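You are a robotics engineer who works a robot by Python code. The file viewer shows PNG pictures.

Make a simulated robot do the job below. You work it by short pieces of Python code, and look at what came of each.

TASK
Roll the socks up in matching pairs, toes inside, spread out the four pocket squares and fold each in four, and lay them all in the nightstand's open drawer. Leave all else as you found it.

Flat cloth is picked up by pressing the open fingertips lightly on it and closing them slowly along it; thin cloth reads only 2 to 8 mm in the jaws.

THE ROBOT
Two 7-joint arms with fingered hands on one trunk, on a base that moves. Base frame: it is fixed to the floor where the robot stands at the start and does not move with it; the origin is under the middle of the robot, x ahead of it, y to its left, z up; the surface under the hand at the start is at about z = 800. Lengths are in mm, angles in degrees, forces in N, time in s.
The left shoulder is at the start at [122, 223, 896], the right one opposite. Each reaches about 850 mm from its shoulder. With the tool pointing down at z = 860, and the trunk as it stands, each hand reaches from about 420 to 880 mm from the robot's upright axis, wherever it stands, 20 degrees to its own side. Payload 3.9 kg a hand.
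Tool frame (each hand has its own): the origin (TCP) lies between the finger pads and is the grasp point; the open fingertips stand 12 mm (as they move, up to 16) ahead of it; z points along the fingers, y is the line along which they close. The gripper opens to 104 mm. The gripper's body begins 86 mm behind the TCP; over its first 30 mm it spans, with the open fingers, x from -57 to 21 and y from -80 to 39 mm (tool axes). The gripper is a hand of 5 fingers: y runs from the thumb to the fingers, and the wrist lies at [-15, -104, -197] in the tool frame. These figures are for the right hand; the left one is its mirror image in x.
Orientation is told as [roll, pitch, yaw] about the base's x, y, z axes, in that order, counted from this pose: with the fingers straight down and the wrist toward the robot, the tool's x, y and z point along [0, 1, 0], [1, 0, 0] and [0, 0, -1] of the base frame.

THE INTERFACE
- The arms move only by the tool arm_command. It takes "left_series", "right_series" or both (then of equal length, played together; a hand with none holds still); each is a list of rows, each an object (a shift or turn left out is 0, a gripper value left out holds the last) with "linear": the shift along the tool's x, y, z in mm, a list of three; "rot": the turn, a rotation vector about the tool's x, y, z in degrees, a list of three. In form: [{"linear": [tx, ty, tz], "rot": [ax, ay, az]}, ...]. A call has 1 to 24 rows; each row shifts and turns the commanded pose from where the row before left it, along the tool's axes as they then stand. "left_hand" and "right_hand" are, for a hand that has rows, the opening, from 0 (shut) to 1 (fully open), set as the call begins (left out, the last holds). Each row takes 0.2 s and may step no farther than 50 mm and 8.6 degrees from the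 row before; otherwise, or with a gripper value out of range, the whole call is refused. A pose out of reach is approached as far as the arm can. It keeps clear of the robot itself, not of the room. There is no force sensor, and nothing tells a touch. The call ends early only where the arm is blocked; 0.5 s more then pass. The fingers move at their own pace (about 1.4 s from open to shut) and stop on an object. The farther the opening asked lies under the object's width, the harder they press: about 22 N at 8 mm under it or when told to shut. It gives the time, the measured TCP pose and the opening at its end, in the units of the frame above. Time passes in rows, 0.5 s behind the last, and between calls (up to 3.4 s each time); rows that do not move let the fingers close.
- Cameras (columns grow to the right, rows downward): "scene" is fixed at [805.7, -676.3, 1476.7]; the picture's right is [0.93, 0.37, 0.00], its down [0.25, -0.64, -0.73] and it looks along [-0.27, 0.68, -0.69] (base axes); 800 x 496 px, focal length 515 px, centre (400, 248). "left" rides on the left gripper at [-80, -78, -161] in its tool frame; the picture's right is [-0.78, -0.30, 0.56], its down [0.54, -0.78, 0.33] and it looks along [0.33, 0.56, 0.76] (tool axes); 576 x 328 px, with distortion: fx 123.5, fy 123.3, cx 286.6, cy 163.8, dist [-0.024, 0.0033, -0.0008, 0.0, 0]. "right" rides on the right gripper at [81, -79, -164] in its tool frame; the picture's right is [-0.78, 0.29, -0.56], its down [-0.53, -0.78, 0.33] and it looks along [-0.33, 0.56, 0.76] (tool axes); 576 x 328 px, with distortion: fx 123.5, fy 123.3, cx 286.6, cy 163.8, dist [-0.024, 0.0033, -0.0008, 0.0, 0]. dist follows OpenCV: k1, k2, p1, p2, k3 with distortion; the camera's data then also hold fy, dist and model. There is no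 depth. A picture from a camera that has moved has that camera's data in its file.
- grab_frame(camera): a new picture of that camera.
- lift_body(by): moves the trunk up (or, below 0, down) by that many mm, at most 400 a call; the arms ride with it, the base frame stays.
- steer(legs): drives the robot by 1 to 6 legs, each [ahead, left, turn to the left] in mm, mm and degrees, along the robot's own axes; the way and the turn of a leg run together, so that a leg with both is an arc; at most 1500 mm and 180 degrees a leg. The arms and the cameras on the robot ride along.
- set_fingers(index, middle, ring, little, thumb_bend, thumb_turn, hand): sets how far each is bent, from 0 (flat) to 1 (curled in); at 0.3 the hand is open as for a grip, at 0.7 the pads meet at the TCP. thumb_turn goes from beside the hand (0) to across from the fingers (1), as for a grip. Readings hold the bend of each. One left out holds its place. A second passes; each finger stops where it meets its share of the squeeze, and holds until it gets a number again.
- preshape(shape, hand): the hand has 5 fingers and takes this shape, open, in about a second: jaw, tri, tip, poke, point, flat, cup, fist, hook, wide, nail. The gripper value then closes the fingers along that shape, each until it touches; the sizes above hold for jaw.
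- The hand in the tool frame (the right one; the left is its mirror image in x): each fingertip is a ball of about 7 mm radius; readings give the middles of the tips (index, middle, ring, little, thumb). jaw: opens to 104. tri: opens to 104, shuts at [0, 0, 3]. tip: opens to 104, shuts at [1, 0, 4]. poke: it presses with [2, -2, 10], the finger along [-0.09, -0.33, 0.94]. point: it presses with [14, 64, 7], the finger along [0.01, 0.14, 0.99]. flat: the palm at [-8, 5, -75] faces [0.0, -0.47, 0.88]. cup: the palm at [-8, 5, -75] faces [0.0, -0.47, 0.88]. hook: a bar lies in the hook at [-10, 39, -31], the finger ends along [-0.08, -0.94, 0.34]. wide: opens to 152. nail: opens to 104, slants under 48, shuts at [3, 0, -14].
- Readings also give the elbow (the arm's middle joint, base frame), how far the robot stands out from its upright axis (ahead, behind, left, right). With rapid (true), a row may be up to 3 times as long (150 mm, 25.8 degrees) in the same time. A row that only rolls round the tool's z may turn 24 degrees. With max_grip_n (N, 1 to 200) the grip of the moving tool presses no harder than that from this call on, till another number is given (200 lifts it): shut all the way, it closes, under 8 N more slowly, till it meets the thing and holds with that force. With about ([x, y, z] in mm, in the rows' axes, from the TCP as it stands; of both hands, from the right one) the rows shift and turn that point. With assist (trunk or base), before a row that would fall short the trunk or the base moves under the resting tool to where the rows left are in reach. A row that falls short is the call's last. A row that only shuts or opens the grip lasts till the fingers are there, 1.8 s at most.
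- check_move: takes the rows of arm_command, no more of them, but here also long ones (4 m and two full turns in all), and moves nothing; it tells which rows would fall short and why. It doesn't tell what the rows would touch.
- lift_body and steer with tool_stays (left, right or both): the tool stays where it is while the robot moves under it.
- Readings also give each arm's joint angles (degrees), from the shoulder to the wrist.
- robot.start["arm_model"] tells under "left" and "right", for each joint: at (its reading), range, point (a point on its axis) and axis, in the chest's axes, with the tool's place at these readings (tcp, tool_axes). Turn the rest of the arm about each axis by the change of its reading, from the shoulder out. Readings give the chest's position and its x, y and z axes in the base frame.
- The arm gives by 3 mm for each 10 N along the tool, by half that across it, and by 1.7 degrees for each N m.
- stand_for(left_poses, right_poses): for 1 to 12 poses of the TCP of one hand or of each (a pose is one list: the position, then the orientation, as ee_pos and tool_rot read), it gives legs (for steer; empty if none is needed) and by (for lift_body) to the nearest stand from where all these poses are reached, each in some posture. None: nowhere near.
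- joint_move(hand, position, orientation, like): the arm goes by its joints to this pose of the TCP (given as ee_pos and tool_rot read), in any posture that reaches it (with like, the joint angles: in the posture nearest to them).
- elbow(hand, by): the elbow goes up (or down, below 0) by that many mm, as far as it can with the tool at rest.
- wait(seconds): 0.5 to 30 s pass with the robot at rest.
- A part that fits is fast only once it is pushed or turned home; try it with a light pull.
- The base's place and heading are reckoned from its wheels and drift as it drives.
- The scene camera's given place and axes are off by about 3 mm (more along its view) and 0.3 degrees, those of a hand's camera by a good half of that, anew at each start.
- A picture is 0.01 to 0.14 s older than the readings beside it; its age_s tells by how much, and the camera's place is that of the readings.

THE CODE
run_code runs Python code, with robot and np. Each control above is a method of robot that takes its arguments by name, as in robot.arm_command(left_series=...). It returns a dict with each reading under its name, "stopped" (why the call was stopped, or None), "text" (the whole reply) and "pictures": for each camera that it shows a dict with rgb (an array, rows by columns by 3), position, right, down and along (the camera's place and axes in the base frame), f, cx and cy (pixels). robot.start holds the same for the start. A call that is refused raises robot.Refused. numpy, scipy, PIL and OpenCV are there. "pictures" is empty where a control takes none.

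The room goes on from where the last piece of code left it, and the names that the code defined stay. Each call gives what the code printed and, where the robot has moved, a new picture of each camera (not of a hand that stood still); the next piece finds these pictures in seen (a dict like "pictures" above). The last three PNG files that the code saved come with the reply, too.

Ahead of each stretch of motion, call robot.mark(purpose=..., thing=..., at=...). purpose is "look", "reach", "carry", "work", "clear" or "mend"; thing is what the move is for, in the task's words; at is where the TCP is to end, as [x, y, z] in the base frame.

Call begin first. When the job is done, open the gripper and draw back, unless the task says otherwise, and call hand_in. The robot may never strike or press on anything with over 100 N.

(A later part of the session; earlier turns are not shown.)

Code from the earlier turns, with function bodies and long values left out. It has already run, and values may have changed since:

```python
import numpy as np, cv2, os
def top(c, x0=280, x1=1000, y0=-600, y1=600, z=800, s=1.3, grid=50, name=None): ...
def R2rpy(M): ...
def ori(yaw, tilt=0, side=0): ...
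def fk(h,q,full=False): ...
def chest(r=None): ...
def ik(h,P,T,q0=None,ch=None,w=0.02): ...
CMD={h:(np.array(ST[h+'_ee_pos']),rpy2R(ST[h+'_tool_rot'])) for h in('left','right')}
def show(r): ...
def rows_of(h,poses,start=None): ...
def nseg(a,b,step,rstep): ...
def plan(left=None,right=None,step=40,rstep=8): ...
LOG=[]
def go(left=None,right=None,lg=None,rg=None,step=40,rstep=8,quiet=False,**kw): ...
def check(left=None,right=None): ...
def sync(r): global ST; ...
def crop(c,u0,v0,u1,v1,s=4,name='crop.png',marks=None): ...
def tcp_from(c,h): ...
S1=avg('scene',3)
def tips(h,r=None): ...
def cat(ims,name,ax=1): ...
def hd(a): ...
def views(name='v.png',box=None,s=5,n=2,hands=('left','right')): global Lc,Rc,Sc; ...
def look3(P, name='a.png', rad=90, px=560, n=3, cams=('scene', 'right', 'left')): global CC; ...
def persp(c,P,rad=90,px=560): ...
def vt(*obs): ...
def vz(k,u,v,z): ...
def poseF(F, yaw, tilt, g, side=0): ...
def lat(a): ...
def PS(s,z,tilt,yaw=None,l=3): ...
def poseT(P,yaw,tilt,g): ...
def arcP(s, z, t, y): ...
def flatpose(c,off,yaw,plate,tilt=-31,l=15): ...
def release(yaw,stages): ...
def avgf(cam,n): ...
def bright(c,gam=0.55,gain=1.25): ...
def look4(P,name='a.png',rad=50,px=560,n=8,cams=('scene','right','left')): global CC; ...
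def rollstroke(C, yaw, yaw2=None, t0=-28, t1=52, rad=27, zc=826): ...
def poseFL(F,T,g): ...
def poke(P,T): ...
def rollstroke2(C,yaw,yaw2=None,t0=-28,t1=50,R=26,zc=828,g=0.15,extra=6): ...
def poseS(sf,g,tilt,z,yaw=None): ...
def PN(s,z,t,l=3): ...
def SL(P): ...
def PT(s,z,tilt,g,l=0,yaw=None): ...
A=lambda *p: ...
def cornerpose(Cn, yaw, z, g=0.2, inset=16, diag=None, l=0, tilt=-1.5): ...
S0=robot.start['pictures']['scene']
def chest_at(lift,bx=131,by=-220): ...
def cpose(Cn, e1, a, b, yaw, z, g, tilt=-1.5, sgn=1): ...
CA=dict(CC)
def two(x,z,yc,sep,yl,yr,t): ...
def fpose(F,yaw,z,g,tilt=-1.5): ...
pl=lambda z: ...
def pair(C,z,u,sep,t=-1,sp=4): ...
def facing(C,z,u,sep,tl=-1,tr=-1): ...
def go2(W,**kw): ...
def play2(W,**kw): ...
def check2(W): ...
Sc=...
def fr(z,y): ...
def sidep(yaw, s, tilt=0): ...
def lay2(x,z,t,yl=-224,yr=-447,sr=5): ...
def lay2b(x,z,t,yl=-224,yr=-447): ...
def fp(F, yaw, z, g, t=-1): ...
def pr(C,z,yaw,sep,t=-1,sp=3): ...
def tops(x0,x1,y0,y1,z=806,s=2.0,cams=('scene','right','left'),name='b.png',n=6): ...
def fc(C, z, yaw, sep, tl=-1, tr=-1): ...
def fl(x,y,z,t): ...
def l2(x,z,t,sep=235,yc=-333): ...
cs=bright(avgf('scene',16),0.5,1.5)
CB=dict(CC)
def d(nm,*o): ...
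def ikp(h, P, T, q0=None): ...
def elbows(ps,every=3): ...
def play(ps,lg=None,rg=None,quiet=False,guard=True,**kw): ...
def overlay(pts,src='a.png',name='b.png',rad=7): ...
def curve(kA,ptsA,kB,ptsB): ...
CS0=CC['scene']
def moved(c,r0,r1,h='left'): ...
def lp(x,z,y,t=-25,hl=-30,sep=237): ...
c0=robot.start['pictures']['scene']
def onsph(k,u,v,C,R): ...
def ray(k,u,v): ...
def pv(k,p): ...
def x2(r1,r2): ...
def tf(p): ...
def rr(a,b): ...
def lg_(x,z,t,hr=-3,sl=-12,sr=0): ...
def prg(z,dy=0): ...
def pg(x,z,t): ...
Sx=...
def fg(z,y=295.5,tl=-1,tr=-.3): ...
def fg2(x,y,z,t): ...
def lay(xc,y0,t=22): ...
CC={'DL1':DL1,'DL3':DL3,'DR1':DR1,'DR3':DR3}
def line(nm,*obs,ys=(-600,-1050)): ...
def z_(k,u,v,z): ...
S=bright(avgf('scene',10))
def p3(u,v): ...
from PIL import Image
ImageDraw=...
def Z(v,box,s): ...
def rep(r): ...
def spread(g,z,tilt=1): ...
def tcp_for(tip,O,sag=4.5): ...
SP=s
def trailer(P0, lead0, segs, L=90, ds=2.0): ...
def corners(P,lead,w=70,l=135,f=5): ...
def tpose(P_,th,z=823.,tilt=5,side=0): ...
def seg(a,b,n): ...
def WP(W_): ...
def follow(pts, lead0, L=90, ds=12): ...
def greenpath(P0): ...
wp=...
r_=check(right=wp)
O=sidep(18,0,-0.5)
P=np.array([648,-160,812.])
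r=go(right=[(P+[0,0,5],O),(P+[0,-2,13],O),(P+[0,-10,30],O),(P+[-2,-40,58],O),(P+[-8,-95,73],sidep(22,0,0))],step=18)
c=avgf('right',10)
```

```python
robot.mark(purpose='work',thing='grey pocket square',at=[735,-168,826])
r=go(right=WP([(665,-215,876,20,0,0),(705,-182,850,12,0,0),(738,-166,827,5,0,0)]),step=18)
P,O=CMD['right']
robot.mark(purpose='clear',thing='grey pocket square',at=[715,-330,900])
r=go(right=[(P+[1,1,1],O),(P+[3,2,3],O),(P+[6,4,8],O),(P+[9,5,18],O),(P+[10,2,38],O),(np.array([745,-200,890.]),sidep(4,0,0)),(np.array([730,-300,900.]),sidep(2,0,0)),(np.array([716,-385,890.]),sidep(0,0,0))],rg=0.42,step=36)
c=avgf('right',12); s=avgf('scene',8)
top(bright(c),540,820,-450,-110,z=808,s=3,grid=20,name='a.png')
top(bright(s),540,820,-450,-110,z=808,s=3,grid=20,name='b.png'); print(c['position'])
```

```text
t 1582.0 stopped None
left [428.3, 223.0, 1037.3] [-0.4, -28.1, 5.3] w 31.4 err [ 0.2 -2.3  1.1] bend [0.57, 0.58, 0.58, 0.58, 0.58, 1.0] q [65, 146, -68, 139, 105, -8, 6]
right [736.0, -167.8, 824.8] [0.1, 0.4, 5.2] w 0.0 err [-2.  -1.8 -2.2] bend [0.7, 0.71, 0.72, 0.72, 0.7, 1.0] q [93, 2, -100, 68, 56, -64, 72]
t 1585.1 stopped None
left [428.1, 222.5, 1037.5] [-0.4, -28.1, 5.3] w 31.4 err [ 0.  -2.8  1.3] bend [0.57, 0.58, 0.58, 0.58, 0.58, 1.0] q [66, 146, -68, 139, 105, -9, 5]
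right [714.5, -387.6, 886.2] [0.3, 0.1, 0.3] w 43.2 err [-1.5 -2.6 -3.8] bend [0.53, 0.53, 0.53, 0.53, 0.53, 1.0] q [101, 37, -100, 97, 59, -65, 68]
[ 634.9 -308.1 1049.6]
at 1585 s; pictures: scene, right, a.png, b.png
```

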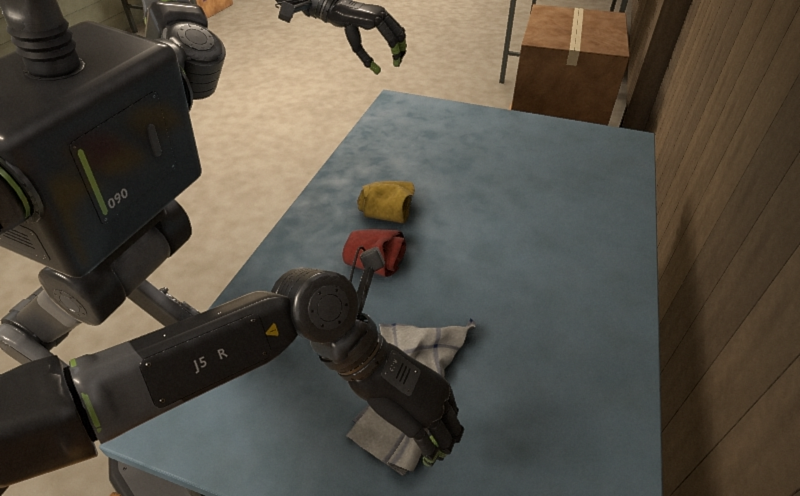

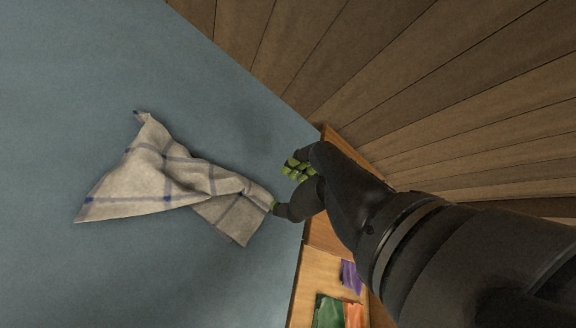

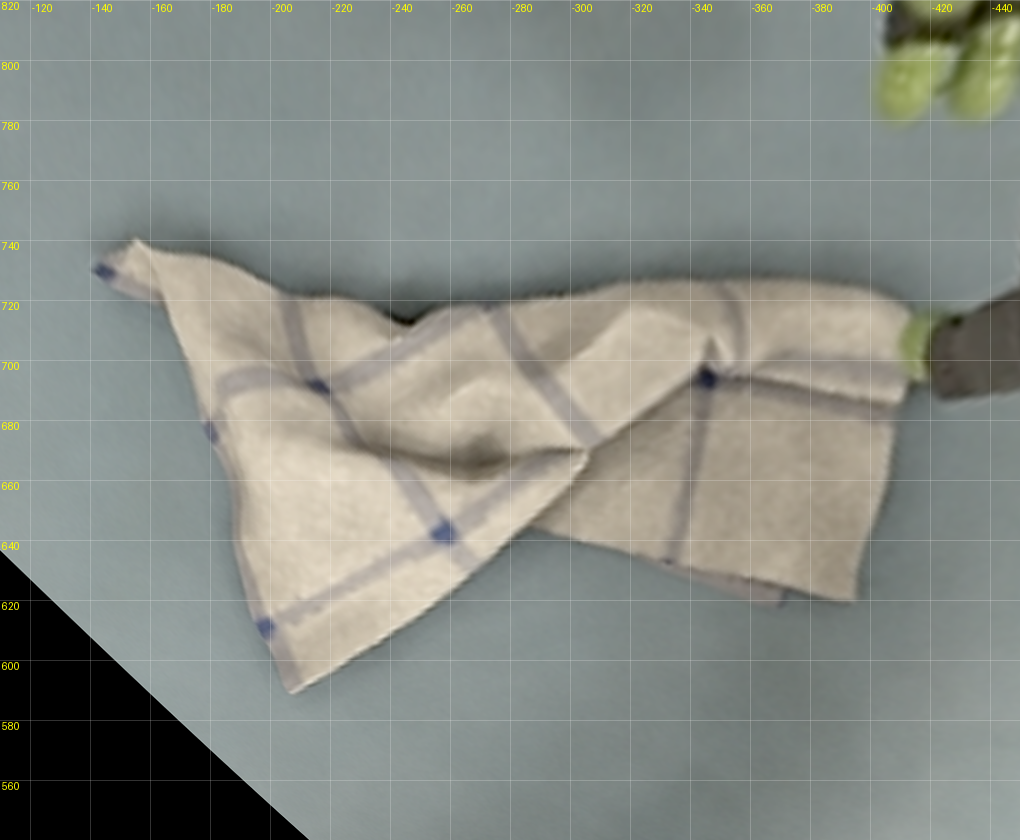

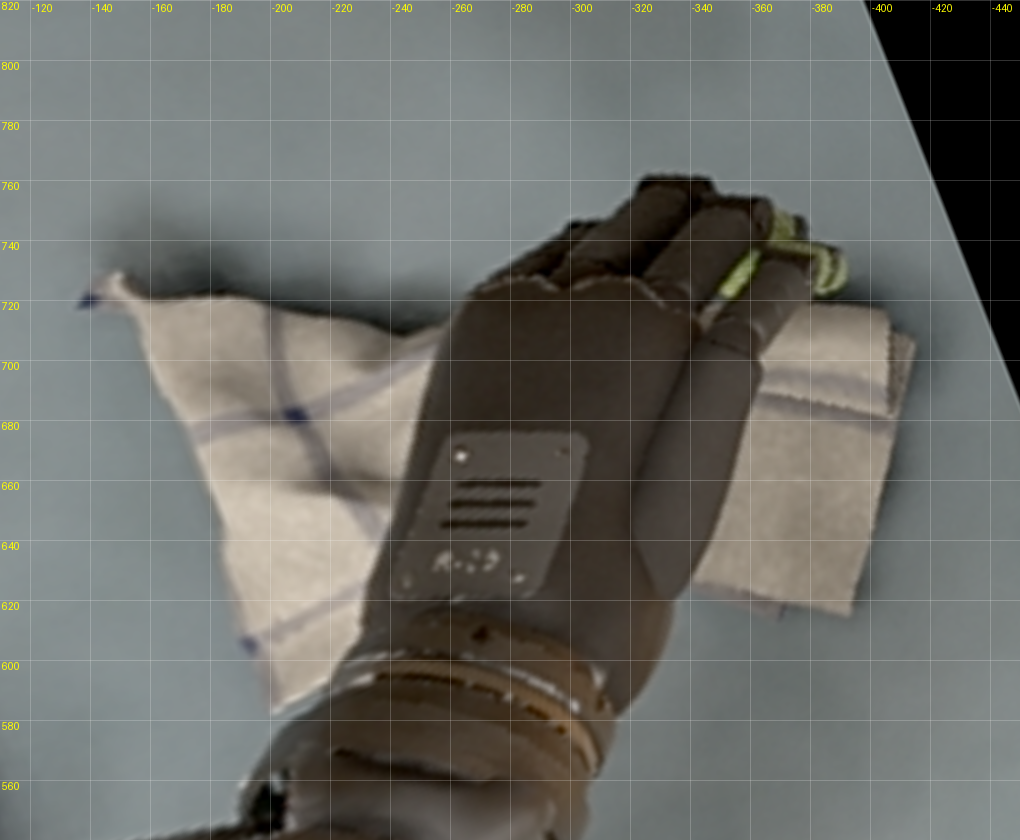

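```python
O=sidep(-8,0,-0.5); P=np.array([729,-153,812.3])
robot.mark(purpose='reach',thing='corner of grey pocket square',at=P.tolist())
wp=WP([(724,-270,885,-4,0,0),(729,-165,855,-8,0,-.5)])+[(P+[0,0,22],O),(P+[0,0,12],O),(P+[0,0,5],O),(P,O)]
r_=check(right=wp)
if 'every row' in r_['text']:
    r=go(right=wp[:3],rg=0.38,step=40,quiet=True); rep(r)
    c=avgf('right',10); top(bright(c),660,790,-230,-100,z=808,s=6,grid=10,name='a.png'); print(tips('right').round(0))
```

```text
every row is in reach
right fingertips at the last pose, as now bent (base frame): [[757.0, -153.0, 807.0], [755.0, -170.0, 807.0], [753.0, -186.0, 810.0], [752.0, -201.0, 822.0], [698.0, -151.0, 807.0]]
cmd z 834.3 told [727.7, -155.0, 831.8] [0.4, -0.2, -7.8] dz -2.5 tipz [3.5, 4.0, -0.3, -11.7, 3.2] tipy [26.0, 26.5, 26.8, 29.6, -27.9] None
[[ 754. -152.  828.]
 [ 752. -170.  828.]
 [ 751. -186.  832.]
 [ 751. -201.  843.]
 [ 700. -151.  829.]]
at 1587 s; pictures: scene, right, a.png
```

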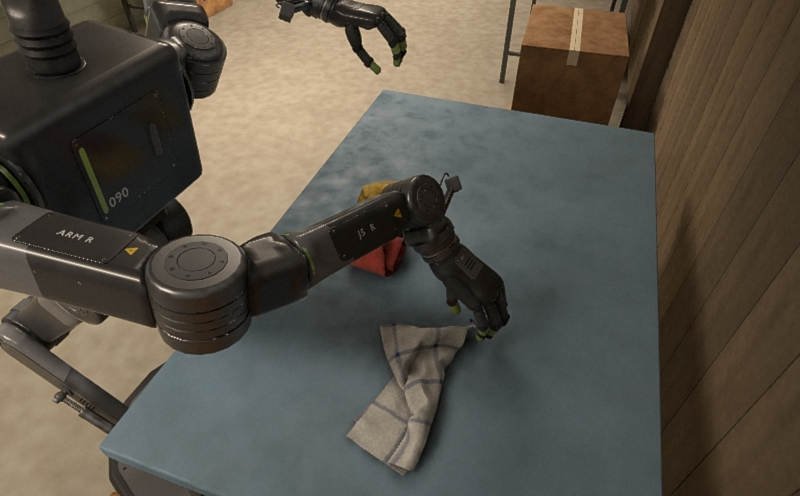

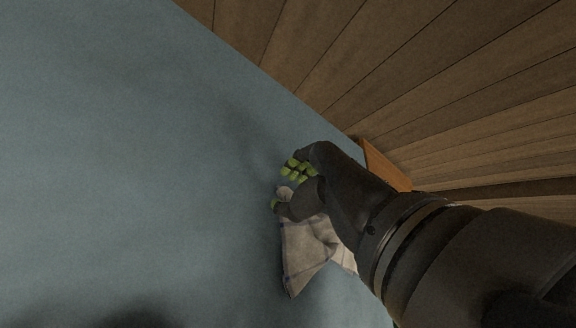

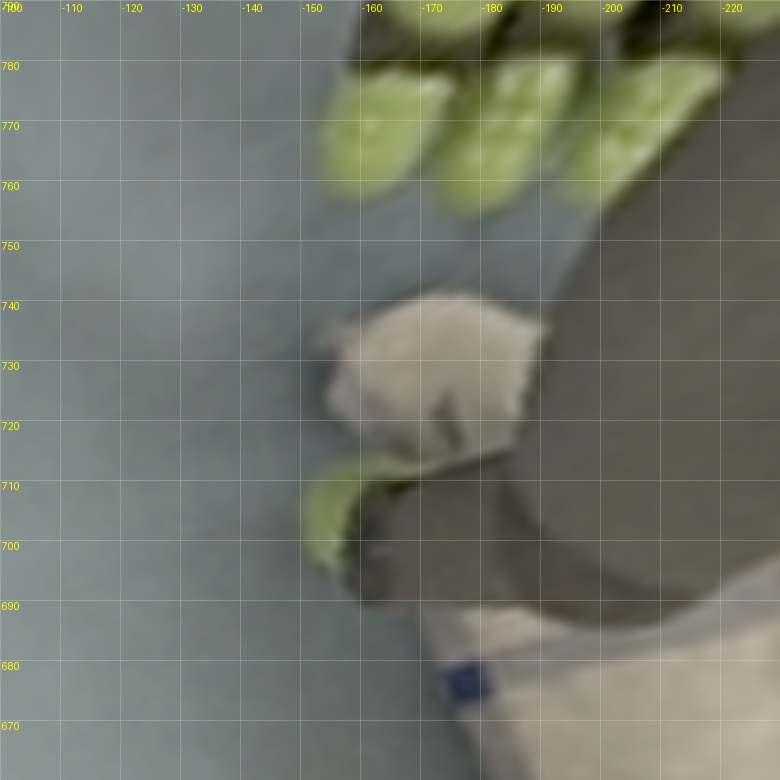

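```python
P=np.array([729,-156,814.5])
r=play(dict(right=[(P+[0,0,10],O),(P+[0,0,4],O),(P,O)]),quiet=True); rep(r)
r=play(dict(right=[(P,O)]*7),rg=0,max_grip_n=7,quiet=True); rep(r)
robot.mark(purpose='work',thing='spread grey pocket square',at=[655,-300,875])
r=go(right=[(P+[0,0,5],O),(P+[-2,-3,14],O),(P+[-8,-14,32],O)]+WP([(700,-215,876,5,0,0),(672,-265,884,18,0,0),(655,-300,875,25,0,0)]),step=18)
c=avgf('right',10); s=avgf('scene',8)
top(bright(c),540,820,-400,-110,z=804,s=3,grid=20,name='a.png')
look4(np.array([660,-240,830.]),'b.png',rad=120,px=750,n=6,cams=('scene','right'))
```

```text
cmd z 814.5 told [727.9, -158.1, 812.0] [0.4, -0.3, -7.8] dz -2.5 tipz [3.5, 4.0, -0.3, -11.7, 3.2] tipy [26.0, 26.5, 26.8, 29.6, -27.9] None
cmd z 814.5 told [727.4, -157.9, 812.9] [0.4, -0.2, -7.8] dz -1.6 tipz [3.6, 4.0, 0.3, -11.8, 3.7] tipy [4.8, 1.6, -0.3, 2.7, -10.1] None
t 1593.8 stopped None
left [428.1, 222.7, 1037.4] [-0.5, -28.1, 5.3] w 31.4 err [ 0.  -2.6  1.2] bend [0.57, 0.58, 0.58, 0.58, 0.58, 1.0] q [66, 146, -68, 139, 105, -9, 5]
right [652.9, -302.4, 872.2] [0.3, -0.1, 24.7] w 0.0 err [-2.1 -2.4 -2.8] bend [0.71, 0.71, 0.72, 0.72, 0.7, 1.0] q [92, 35, -91, 106, 57, -63, 54]
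at 1594 s; pictures: scene, right, a.png, b.png
```

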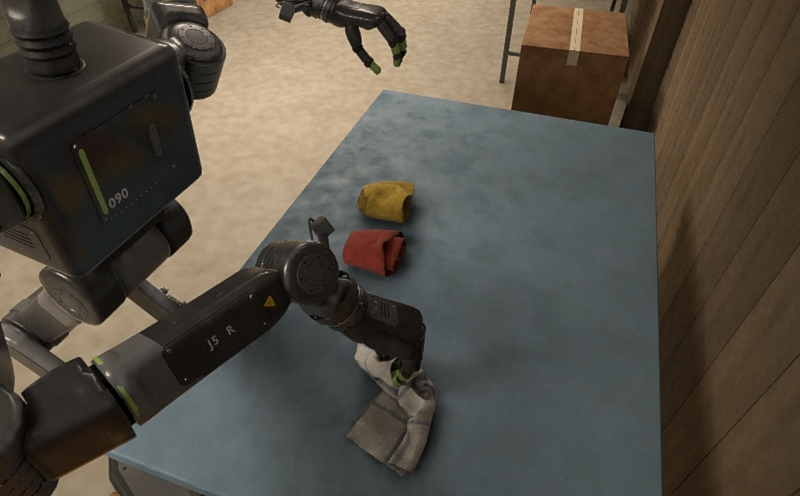

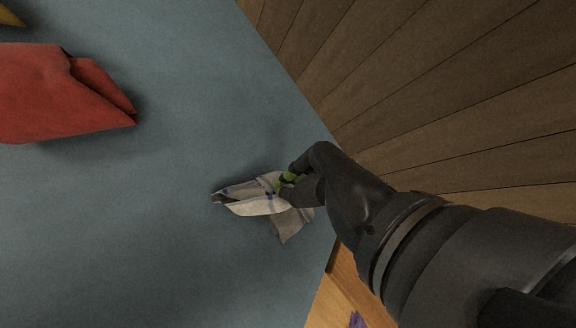

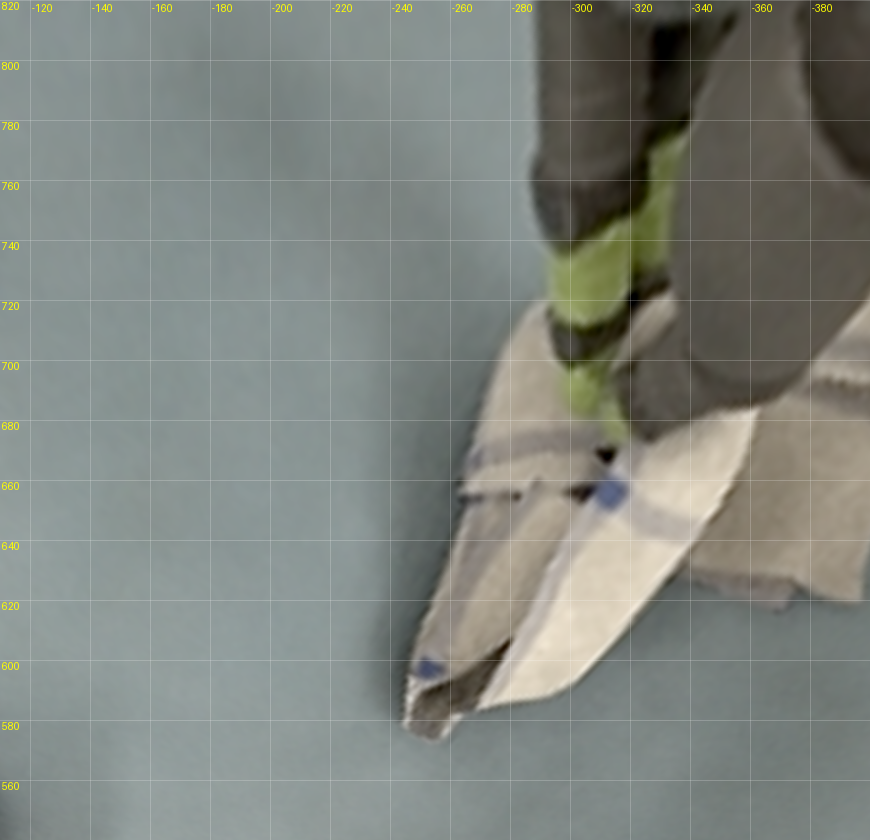

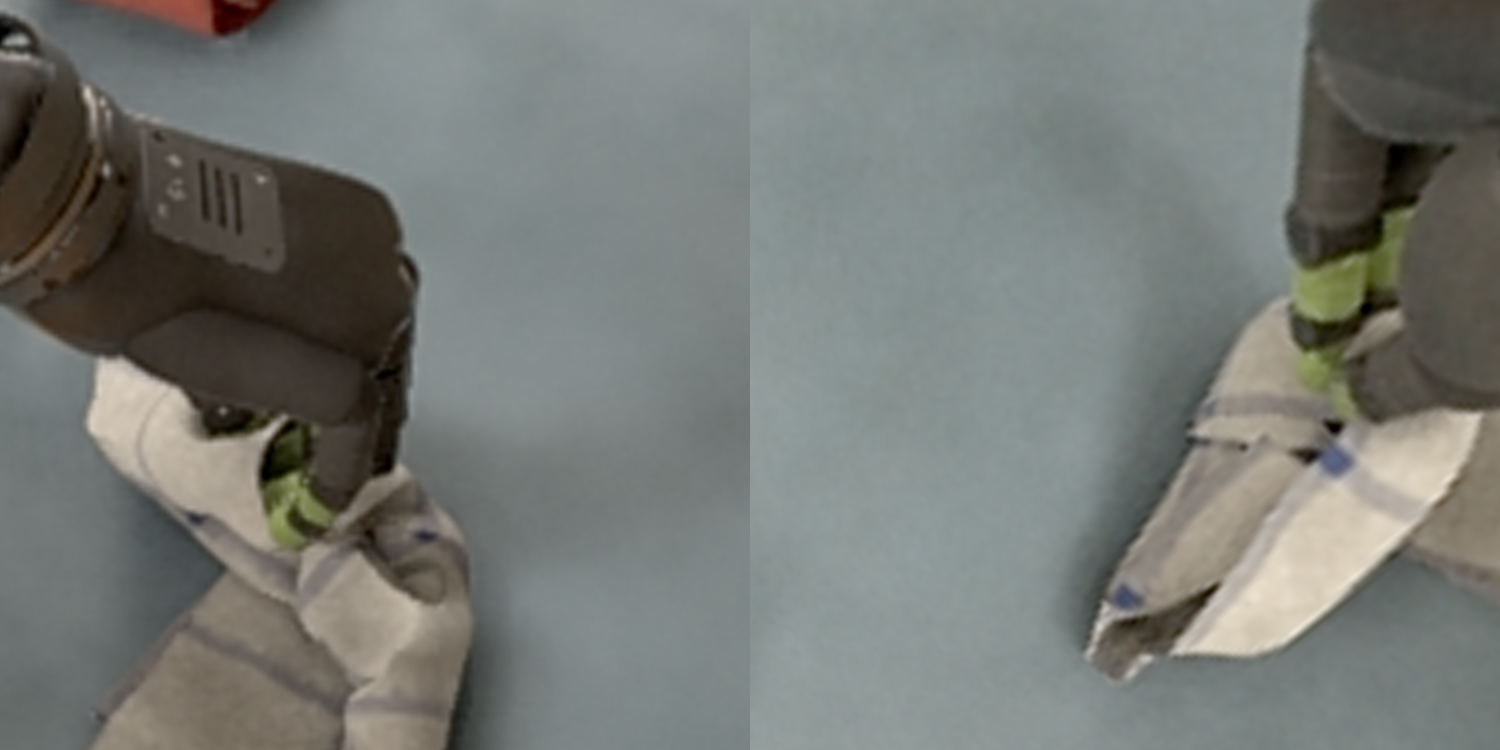

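```python
robot.mark(purpose='reach',thing='second corner of grey pocket square',at=[625,-170,885])
wl=WP([(500,60,985,-25,0,-18),(590,-90,920,-55,0,-12),(625,-170,885,-68,0,-12)])
r_=check(left=wl)
if 'every row' in r_['text']:
    print(elbows(plan(left=wl))['left'][::2].round(0))
    r=go(left=wl,lg=0.36,step=45,rstep=8.4)
    look4(np.array([635,-275,835.]),'a.png',rad=80,px=620,n=12)
    print({k:CC[k]['position'] for k in CC} if isinstance(CC,dict) else '')
```

```text
every row is in reach
left fingertips at the last pose, as now bent (base frame): [[627.0, -195.0, 886.0], [643.0, -189.0, 886.0], [658.0, -182.0, 890.0], [672.0, -176.0, 902.0], [616.0, -150.0, 877.0]]
[[ -15.  248. 1040.]
 [ 200.  309. 1101.]
 [ 399.  206. 1031.]]
t 1597.9 stopped None
left [625.2, -171.3, 884.8] [0.0, -12.0, -68.1] w 36.3 err [ 0.2 -1.3 -0.2] bend [0.55, 0.56, 0.56, 0.56, 0.56, 1.0] q [-66, 136, 57, 105, 122, -21, -30]
right [654.2, -302.9, 871.6] [0.3, -0.1, 25.2] w 0.0 err [-0.8 -2.9 -3.4] bend [0.71, 0.71, 0.72, 0.72, 0.7, 1.0] q [92, 35, -91, 106, 58, -63, 53]
{'scene': array([ 805.7215253 , -674.77551237, 1474.47147014]), 'right': array([ 548.2, -264. , 1034.7]), 'left': array([ 511.9,  -98.6, 1026.5])}
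at 1598 s; pictures: scene, left, a.png
```

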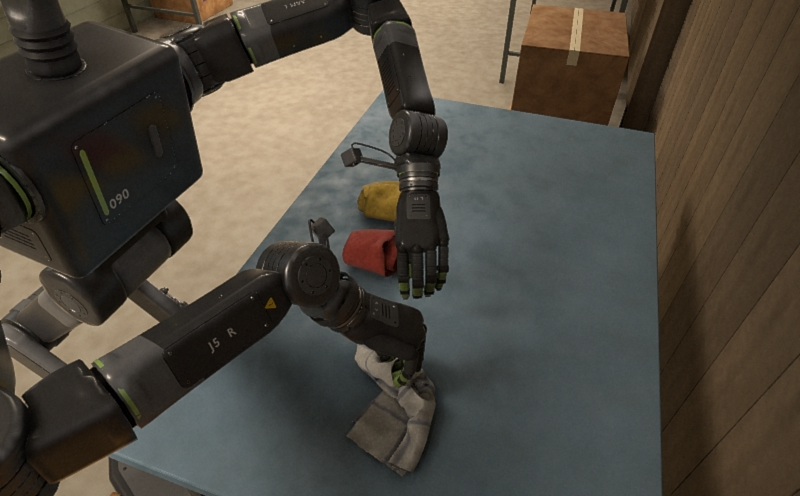

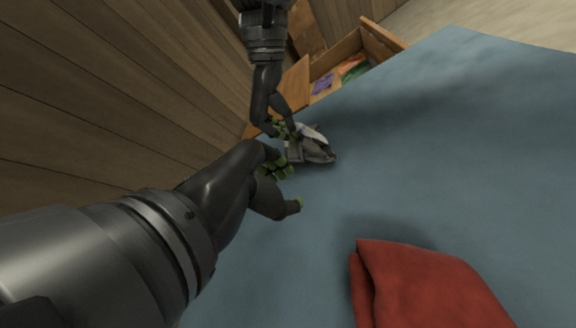

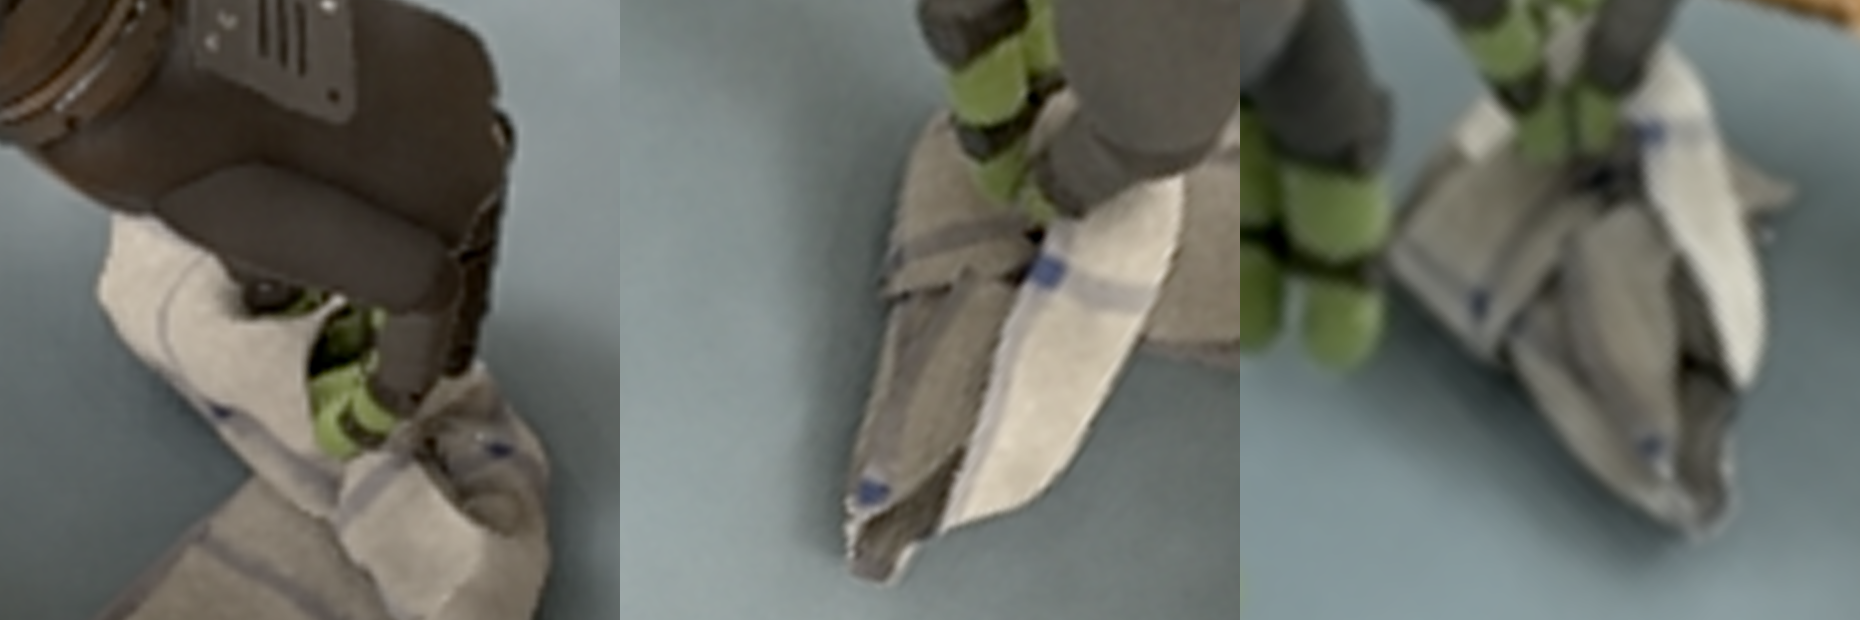

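```python
import datetime
look4(A(640,-310,830),'b.png',rad=160,px=620)
look4(A(635,-275,835),'a.png',rad=80,px=620)
```

```text
at 1598 s; pictures: b.png, a.png
```

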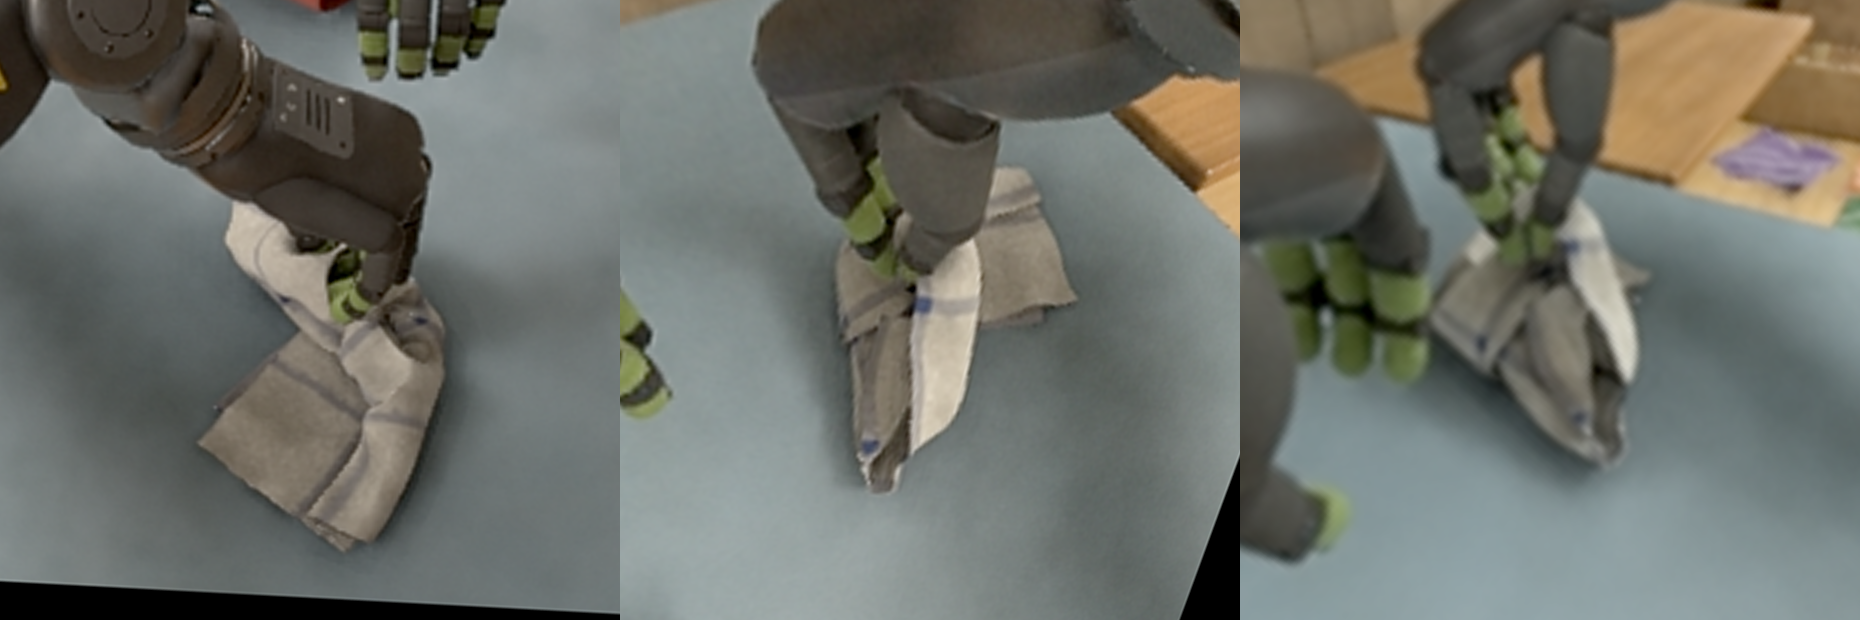

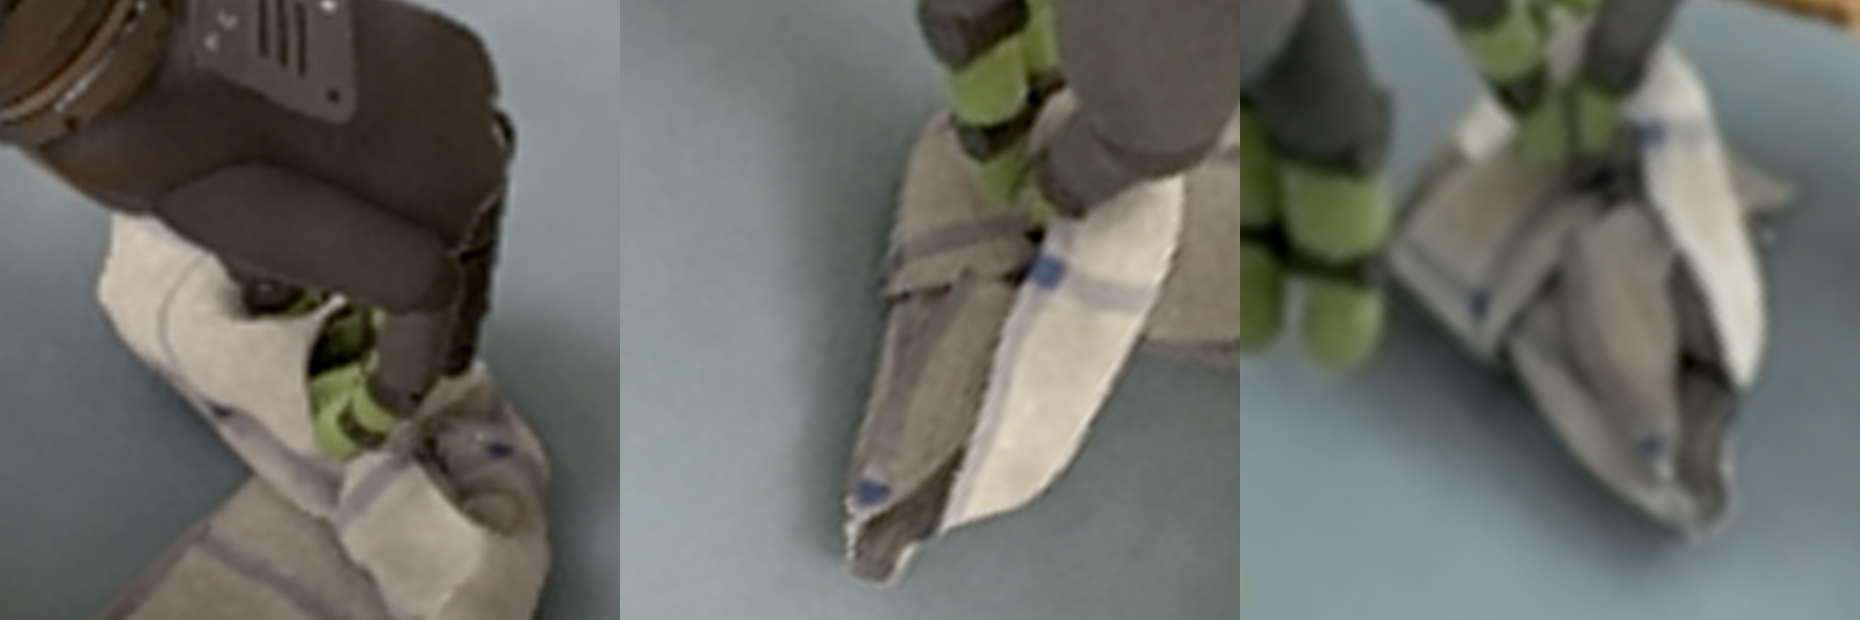

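```python
for nm,o in dict(L2mark=(('right',873,492),('left',1650,445)),L2c=(('right',968,270),('left',1565,245)),L1mark=(('right',1045,270),('left',1648,130)),fold=(('right',880,578),('left',1705,535)),L1bend=(('right',948,528),('left',1745,388))).items():
    print(nm,vt(*o))
print(tips('left').round(),tips('right').round())
look4(A(625,-270,835),'a.png',rad=62,px=900,n=16,cams=('right','left'))
```

```text
L2mark (array([ 592.1, -255.4,  828.5]), [0.5, 0.5])
L2c (array([ 637.8, -284.9,  849. ]), [0.5, 0.5])
L1mark (array([ 620.8, -296.2,  883. ]), [0.8, 0.8])
fold (array([ 574.4, -254.1,  808.8]), [0.8, 0.8])
L1bend (array([ 578.4, -272. ,  842.1]), [0.2, 0.2])
[[ 629. -198.  886.]
 [ 645. -191.  886.]
 [ 659. -185.  890.]
 [ 674. -178.  902.]
 [ 616. -148.  876.]] [[ 654. -297.  868.]
 [ 658. -313.  867.]
 [ 666. -327.  871.]
 [ 673. -340.  883.]
 [ 649. -307.  868.]]
at 1598 s; pictures: a.png
```

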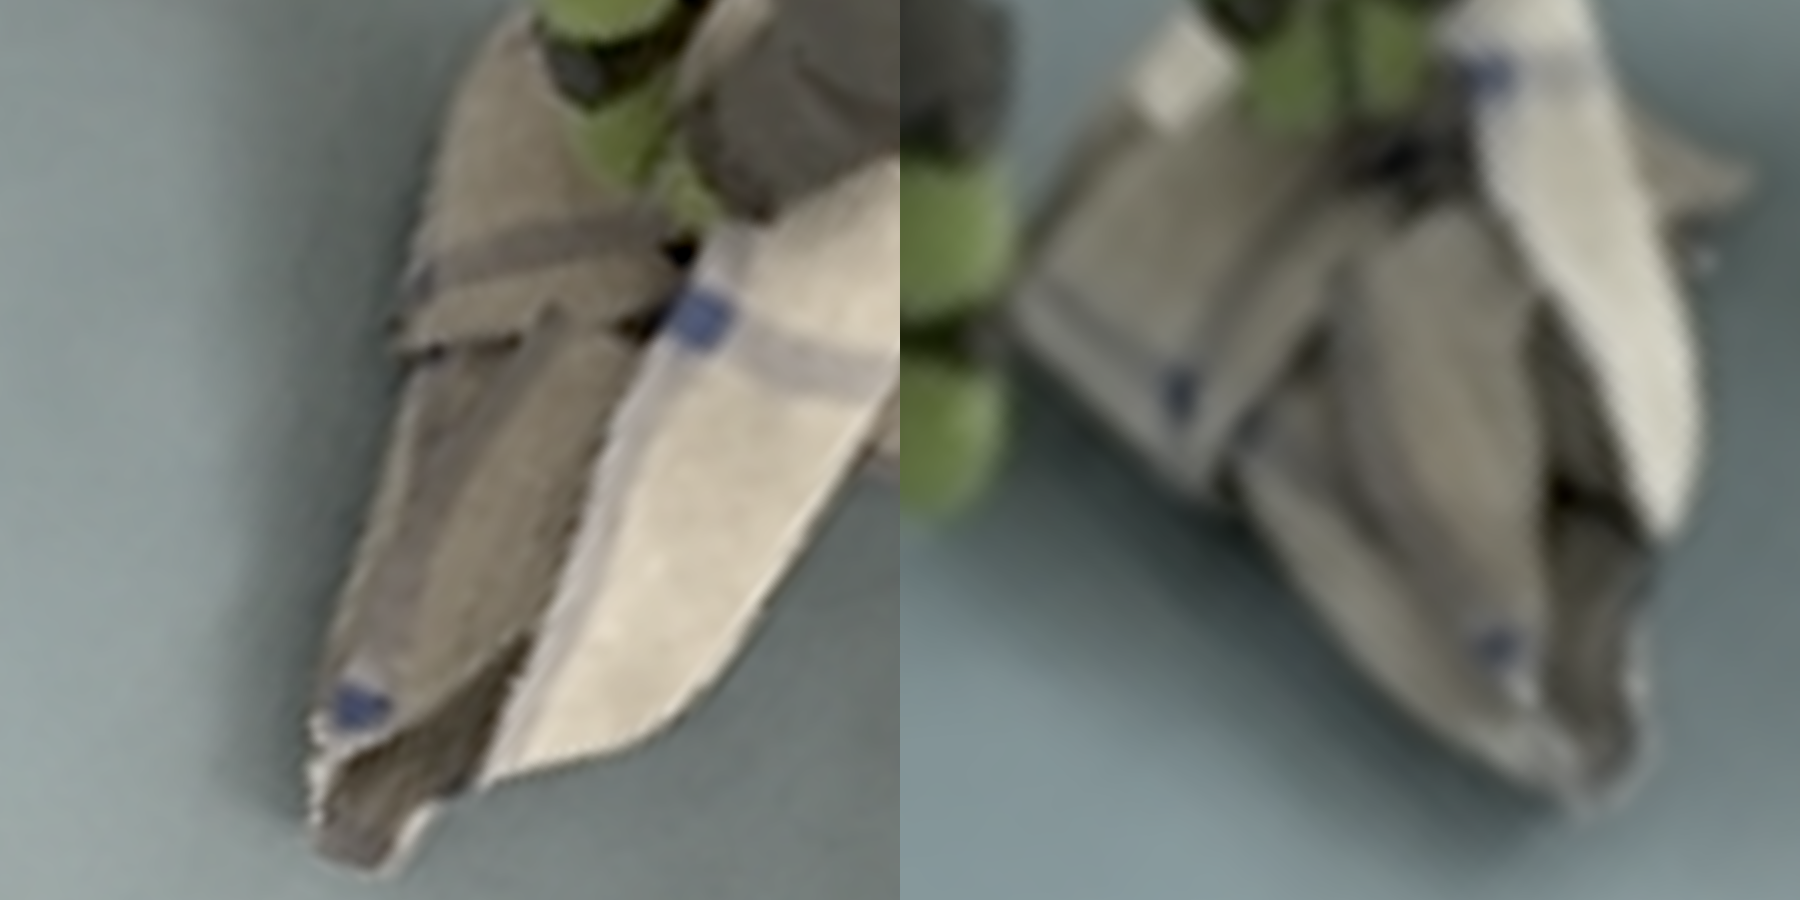

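```python
print(len(LOG))
LL=[r for r in LOG if r.get('pictures') and 'scene' in r['pictures']]
print(len(LL),[round(r['t']) for r in LL][::10])
sel=[r for r in LL if r['t']>600]
sel=sel[::max(1,len(sel)//30)][:30]
ims=[]
for r in sel:
    im=Image.fromarray(r['pictures']['scene']['rgb']).resize((400,248));ImageDraw.Draw(im).text((5,5),str(r['t']),fill=(255,255,0));ims.append(np.array(im))
while len(ims)%5: ims.append(ims[0]*0)
Image.fromarray(np.vstack([np.hstack(ims[i:i+5]) for i in range(0,len(ims),5)])).save('c.png')
```

```text
504
0 []
Traceback (most recent call last):
  File "code590", line 10, in <module>
    Image.fromarray(np.vstack([np.hstack(ims[i:i+5]) for i in range(0,len(ims),5)])).save('c.png')
                    ~~~~~~~~~^^^^^^^^^^^^^^^^^^^^^^^^^^^^^^^^^^^^^^^^^^^^^^^^^^^^^^
ValueError: need at least one array to concatenate
at 1598 s; pictures: none, as the robot has not moved
```

```python
import os,glob
print([(f,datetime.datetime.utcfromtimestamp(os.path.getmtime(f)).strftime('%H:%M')) for f in glob.glob('*.png')])
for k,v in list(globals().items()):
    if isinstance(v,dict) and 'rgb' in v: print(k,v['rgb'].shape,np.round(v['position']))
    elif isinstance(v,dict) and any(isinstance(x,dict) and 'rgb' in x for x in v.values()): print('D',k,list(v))
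```

```text
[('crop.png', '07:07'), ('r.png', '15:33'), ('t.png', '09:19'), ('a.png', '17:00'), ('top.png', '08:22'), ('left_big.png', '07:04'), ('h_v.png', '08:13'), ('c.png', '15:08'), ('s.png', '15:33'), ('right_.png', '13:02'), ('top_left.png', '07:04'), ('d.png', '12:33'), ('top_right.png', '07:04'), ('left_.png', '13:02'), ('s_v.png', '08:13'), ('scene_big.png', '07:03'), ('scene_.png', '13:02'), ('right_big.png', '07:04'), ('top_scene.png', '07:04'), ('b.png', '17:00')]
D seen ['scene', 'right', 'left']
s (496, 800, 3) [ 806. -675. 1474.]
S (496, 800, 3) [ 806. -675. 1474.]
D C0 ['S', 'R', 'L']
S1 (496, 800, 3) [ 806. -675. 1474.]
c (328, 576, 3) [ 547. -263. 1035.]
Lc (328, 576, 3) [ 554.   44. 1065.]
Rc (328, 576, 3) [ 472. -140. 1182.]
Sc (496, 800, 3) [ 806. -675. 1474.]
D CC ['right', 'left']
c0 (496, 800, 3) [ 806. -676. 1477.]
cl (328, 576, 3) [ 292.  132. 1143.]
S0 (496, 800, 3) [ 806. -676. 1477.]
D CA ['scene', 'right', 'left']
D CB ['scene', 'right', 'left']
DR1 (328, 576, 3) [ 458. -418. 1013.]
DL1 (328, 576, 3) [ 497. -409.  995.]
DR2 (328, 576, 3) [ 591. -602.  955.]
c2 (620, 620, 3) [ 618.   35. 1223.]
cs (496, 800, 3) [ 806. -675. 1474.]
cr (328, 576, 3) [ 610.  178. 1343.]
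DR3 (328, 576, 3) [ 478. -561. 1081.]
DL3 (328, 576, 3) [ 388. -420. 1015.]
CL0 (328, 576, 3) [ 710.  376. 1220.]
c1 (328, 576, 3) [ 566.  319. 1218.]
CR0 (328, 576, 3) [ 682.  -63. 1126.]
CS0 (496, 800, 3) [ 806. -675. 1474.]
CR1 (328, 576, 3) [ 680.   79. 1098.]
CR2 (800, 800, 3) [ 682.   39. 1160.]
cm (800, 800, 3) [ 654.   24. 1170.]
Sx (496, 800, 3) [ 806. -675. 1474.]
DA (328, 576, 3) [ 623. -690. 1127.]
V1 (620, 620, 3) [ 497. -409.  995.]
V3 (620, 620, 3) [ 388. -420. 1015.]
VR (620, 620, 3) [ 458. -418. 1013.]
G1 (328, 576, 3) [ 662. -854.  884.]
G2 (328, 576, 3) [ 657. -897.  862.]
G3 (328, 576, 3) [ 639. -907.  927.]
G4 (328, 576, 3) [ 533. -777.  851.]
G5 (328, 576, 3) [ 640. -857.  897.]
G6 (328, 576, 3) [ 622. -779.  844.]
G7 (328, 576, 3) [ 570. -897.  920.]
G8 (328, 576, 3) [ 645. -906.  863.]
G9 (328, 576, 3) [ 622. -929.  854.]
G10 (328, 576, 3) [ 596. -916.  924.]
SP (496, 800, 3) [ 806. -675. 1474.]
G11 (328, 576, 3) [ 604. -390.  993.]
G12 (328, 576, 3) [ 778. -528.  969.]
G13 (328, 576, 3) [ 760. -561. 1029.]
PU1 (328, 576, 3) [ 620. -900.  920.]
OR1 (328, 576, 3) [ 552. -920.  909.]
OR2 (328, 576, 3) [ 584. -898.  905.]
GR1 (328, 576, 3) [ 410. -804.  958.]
at 1598 s; pictures: none, as the robot has not moved
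```

```python
ims=[]
for k,v in dict(s=s,S=S,S1=S1,Sc=Sc,c0=c0,S0=S0,cs=cs,CS0=CS0,Sx=Sx,SP=SP,CA=CA['scene'],CB=CB['scene']).items():
    im=Image.fromarray(np.clip(v['rgb'],0,255).astype(np.uint8)).resize((600,372));ImageDraw.Draw(im).text((5,5),k,fill=(255,255,0));ims.append(np.array(im))
Image.fromarray(np.vstack([np.hstack(ims[i:i+3]) for i in range(0,len(ims),3)])).save('c.png')
```

```text
at 1598 s; pictures: c.png
```

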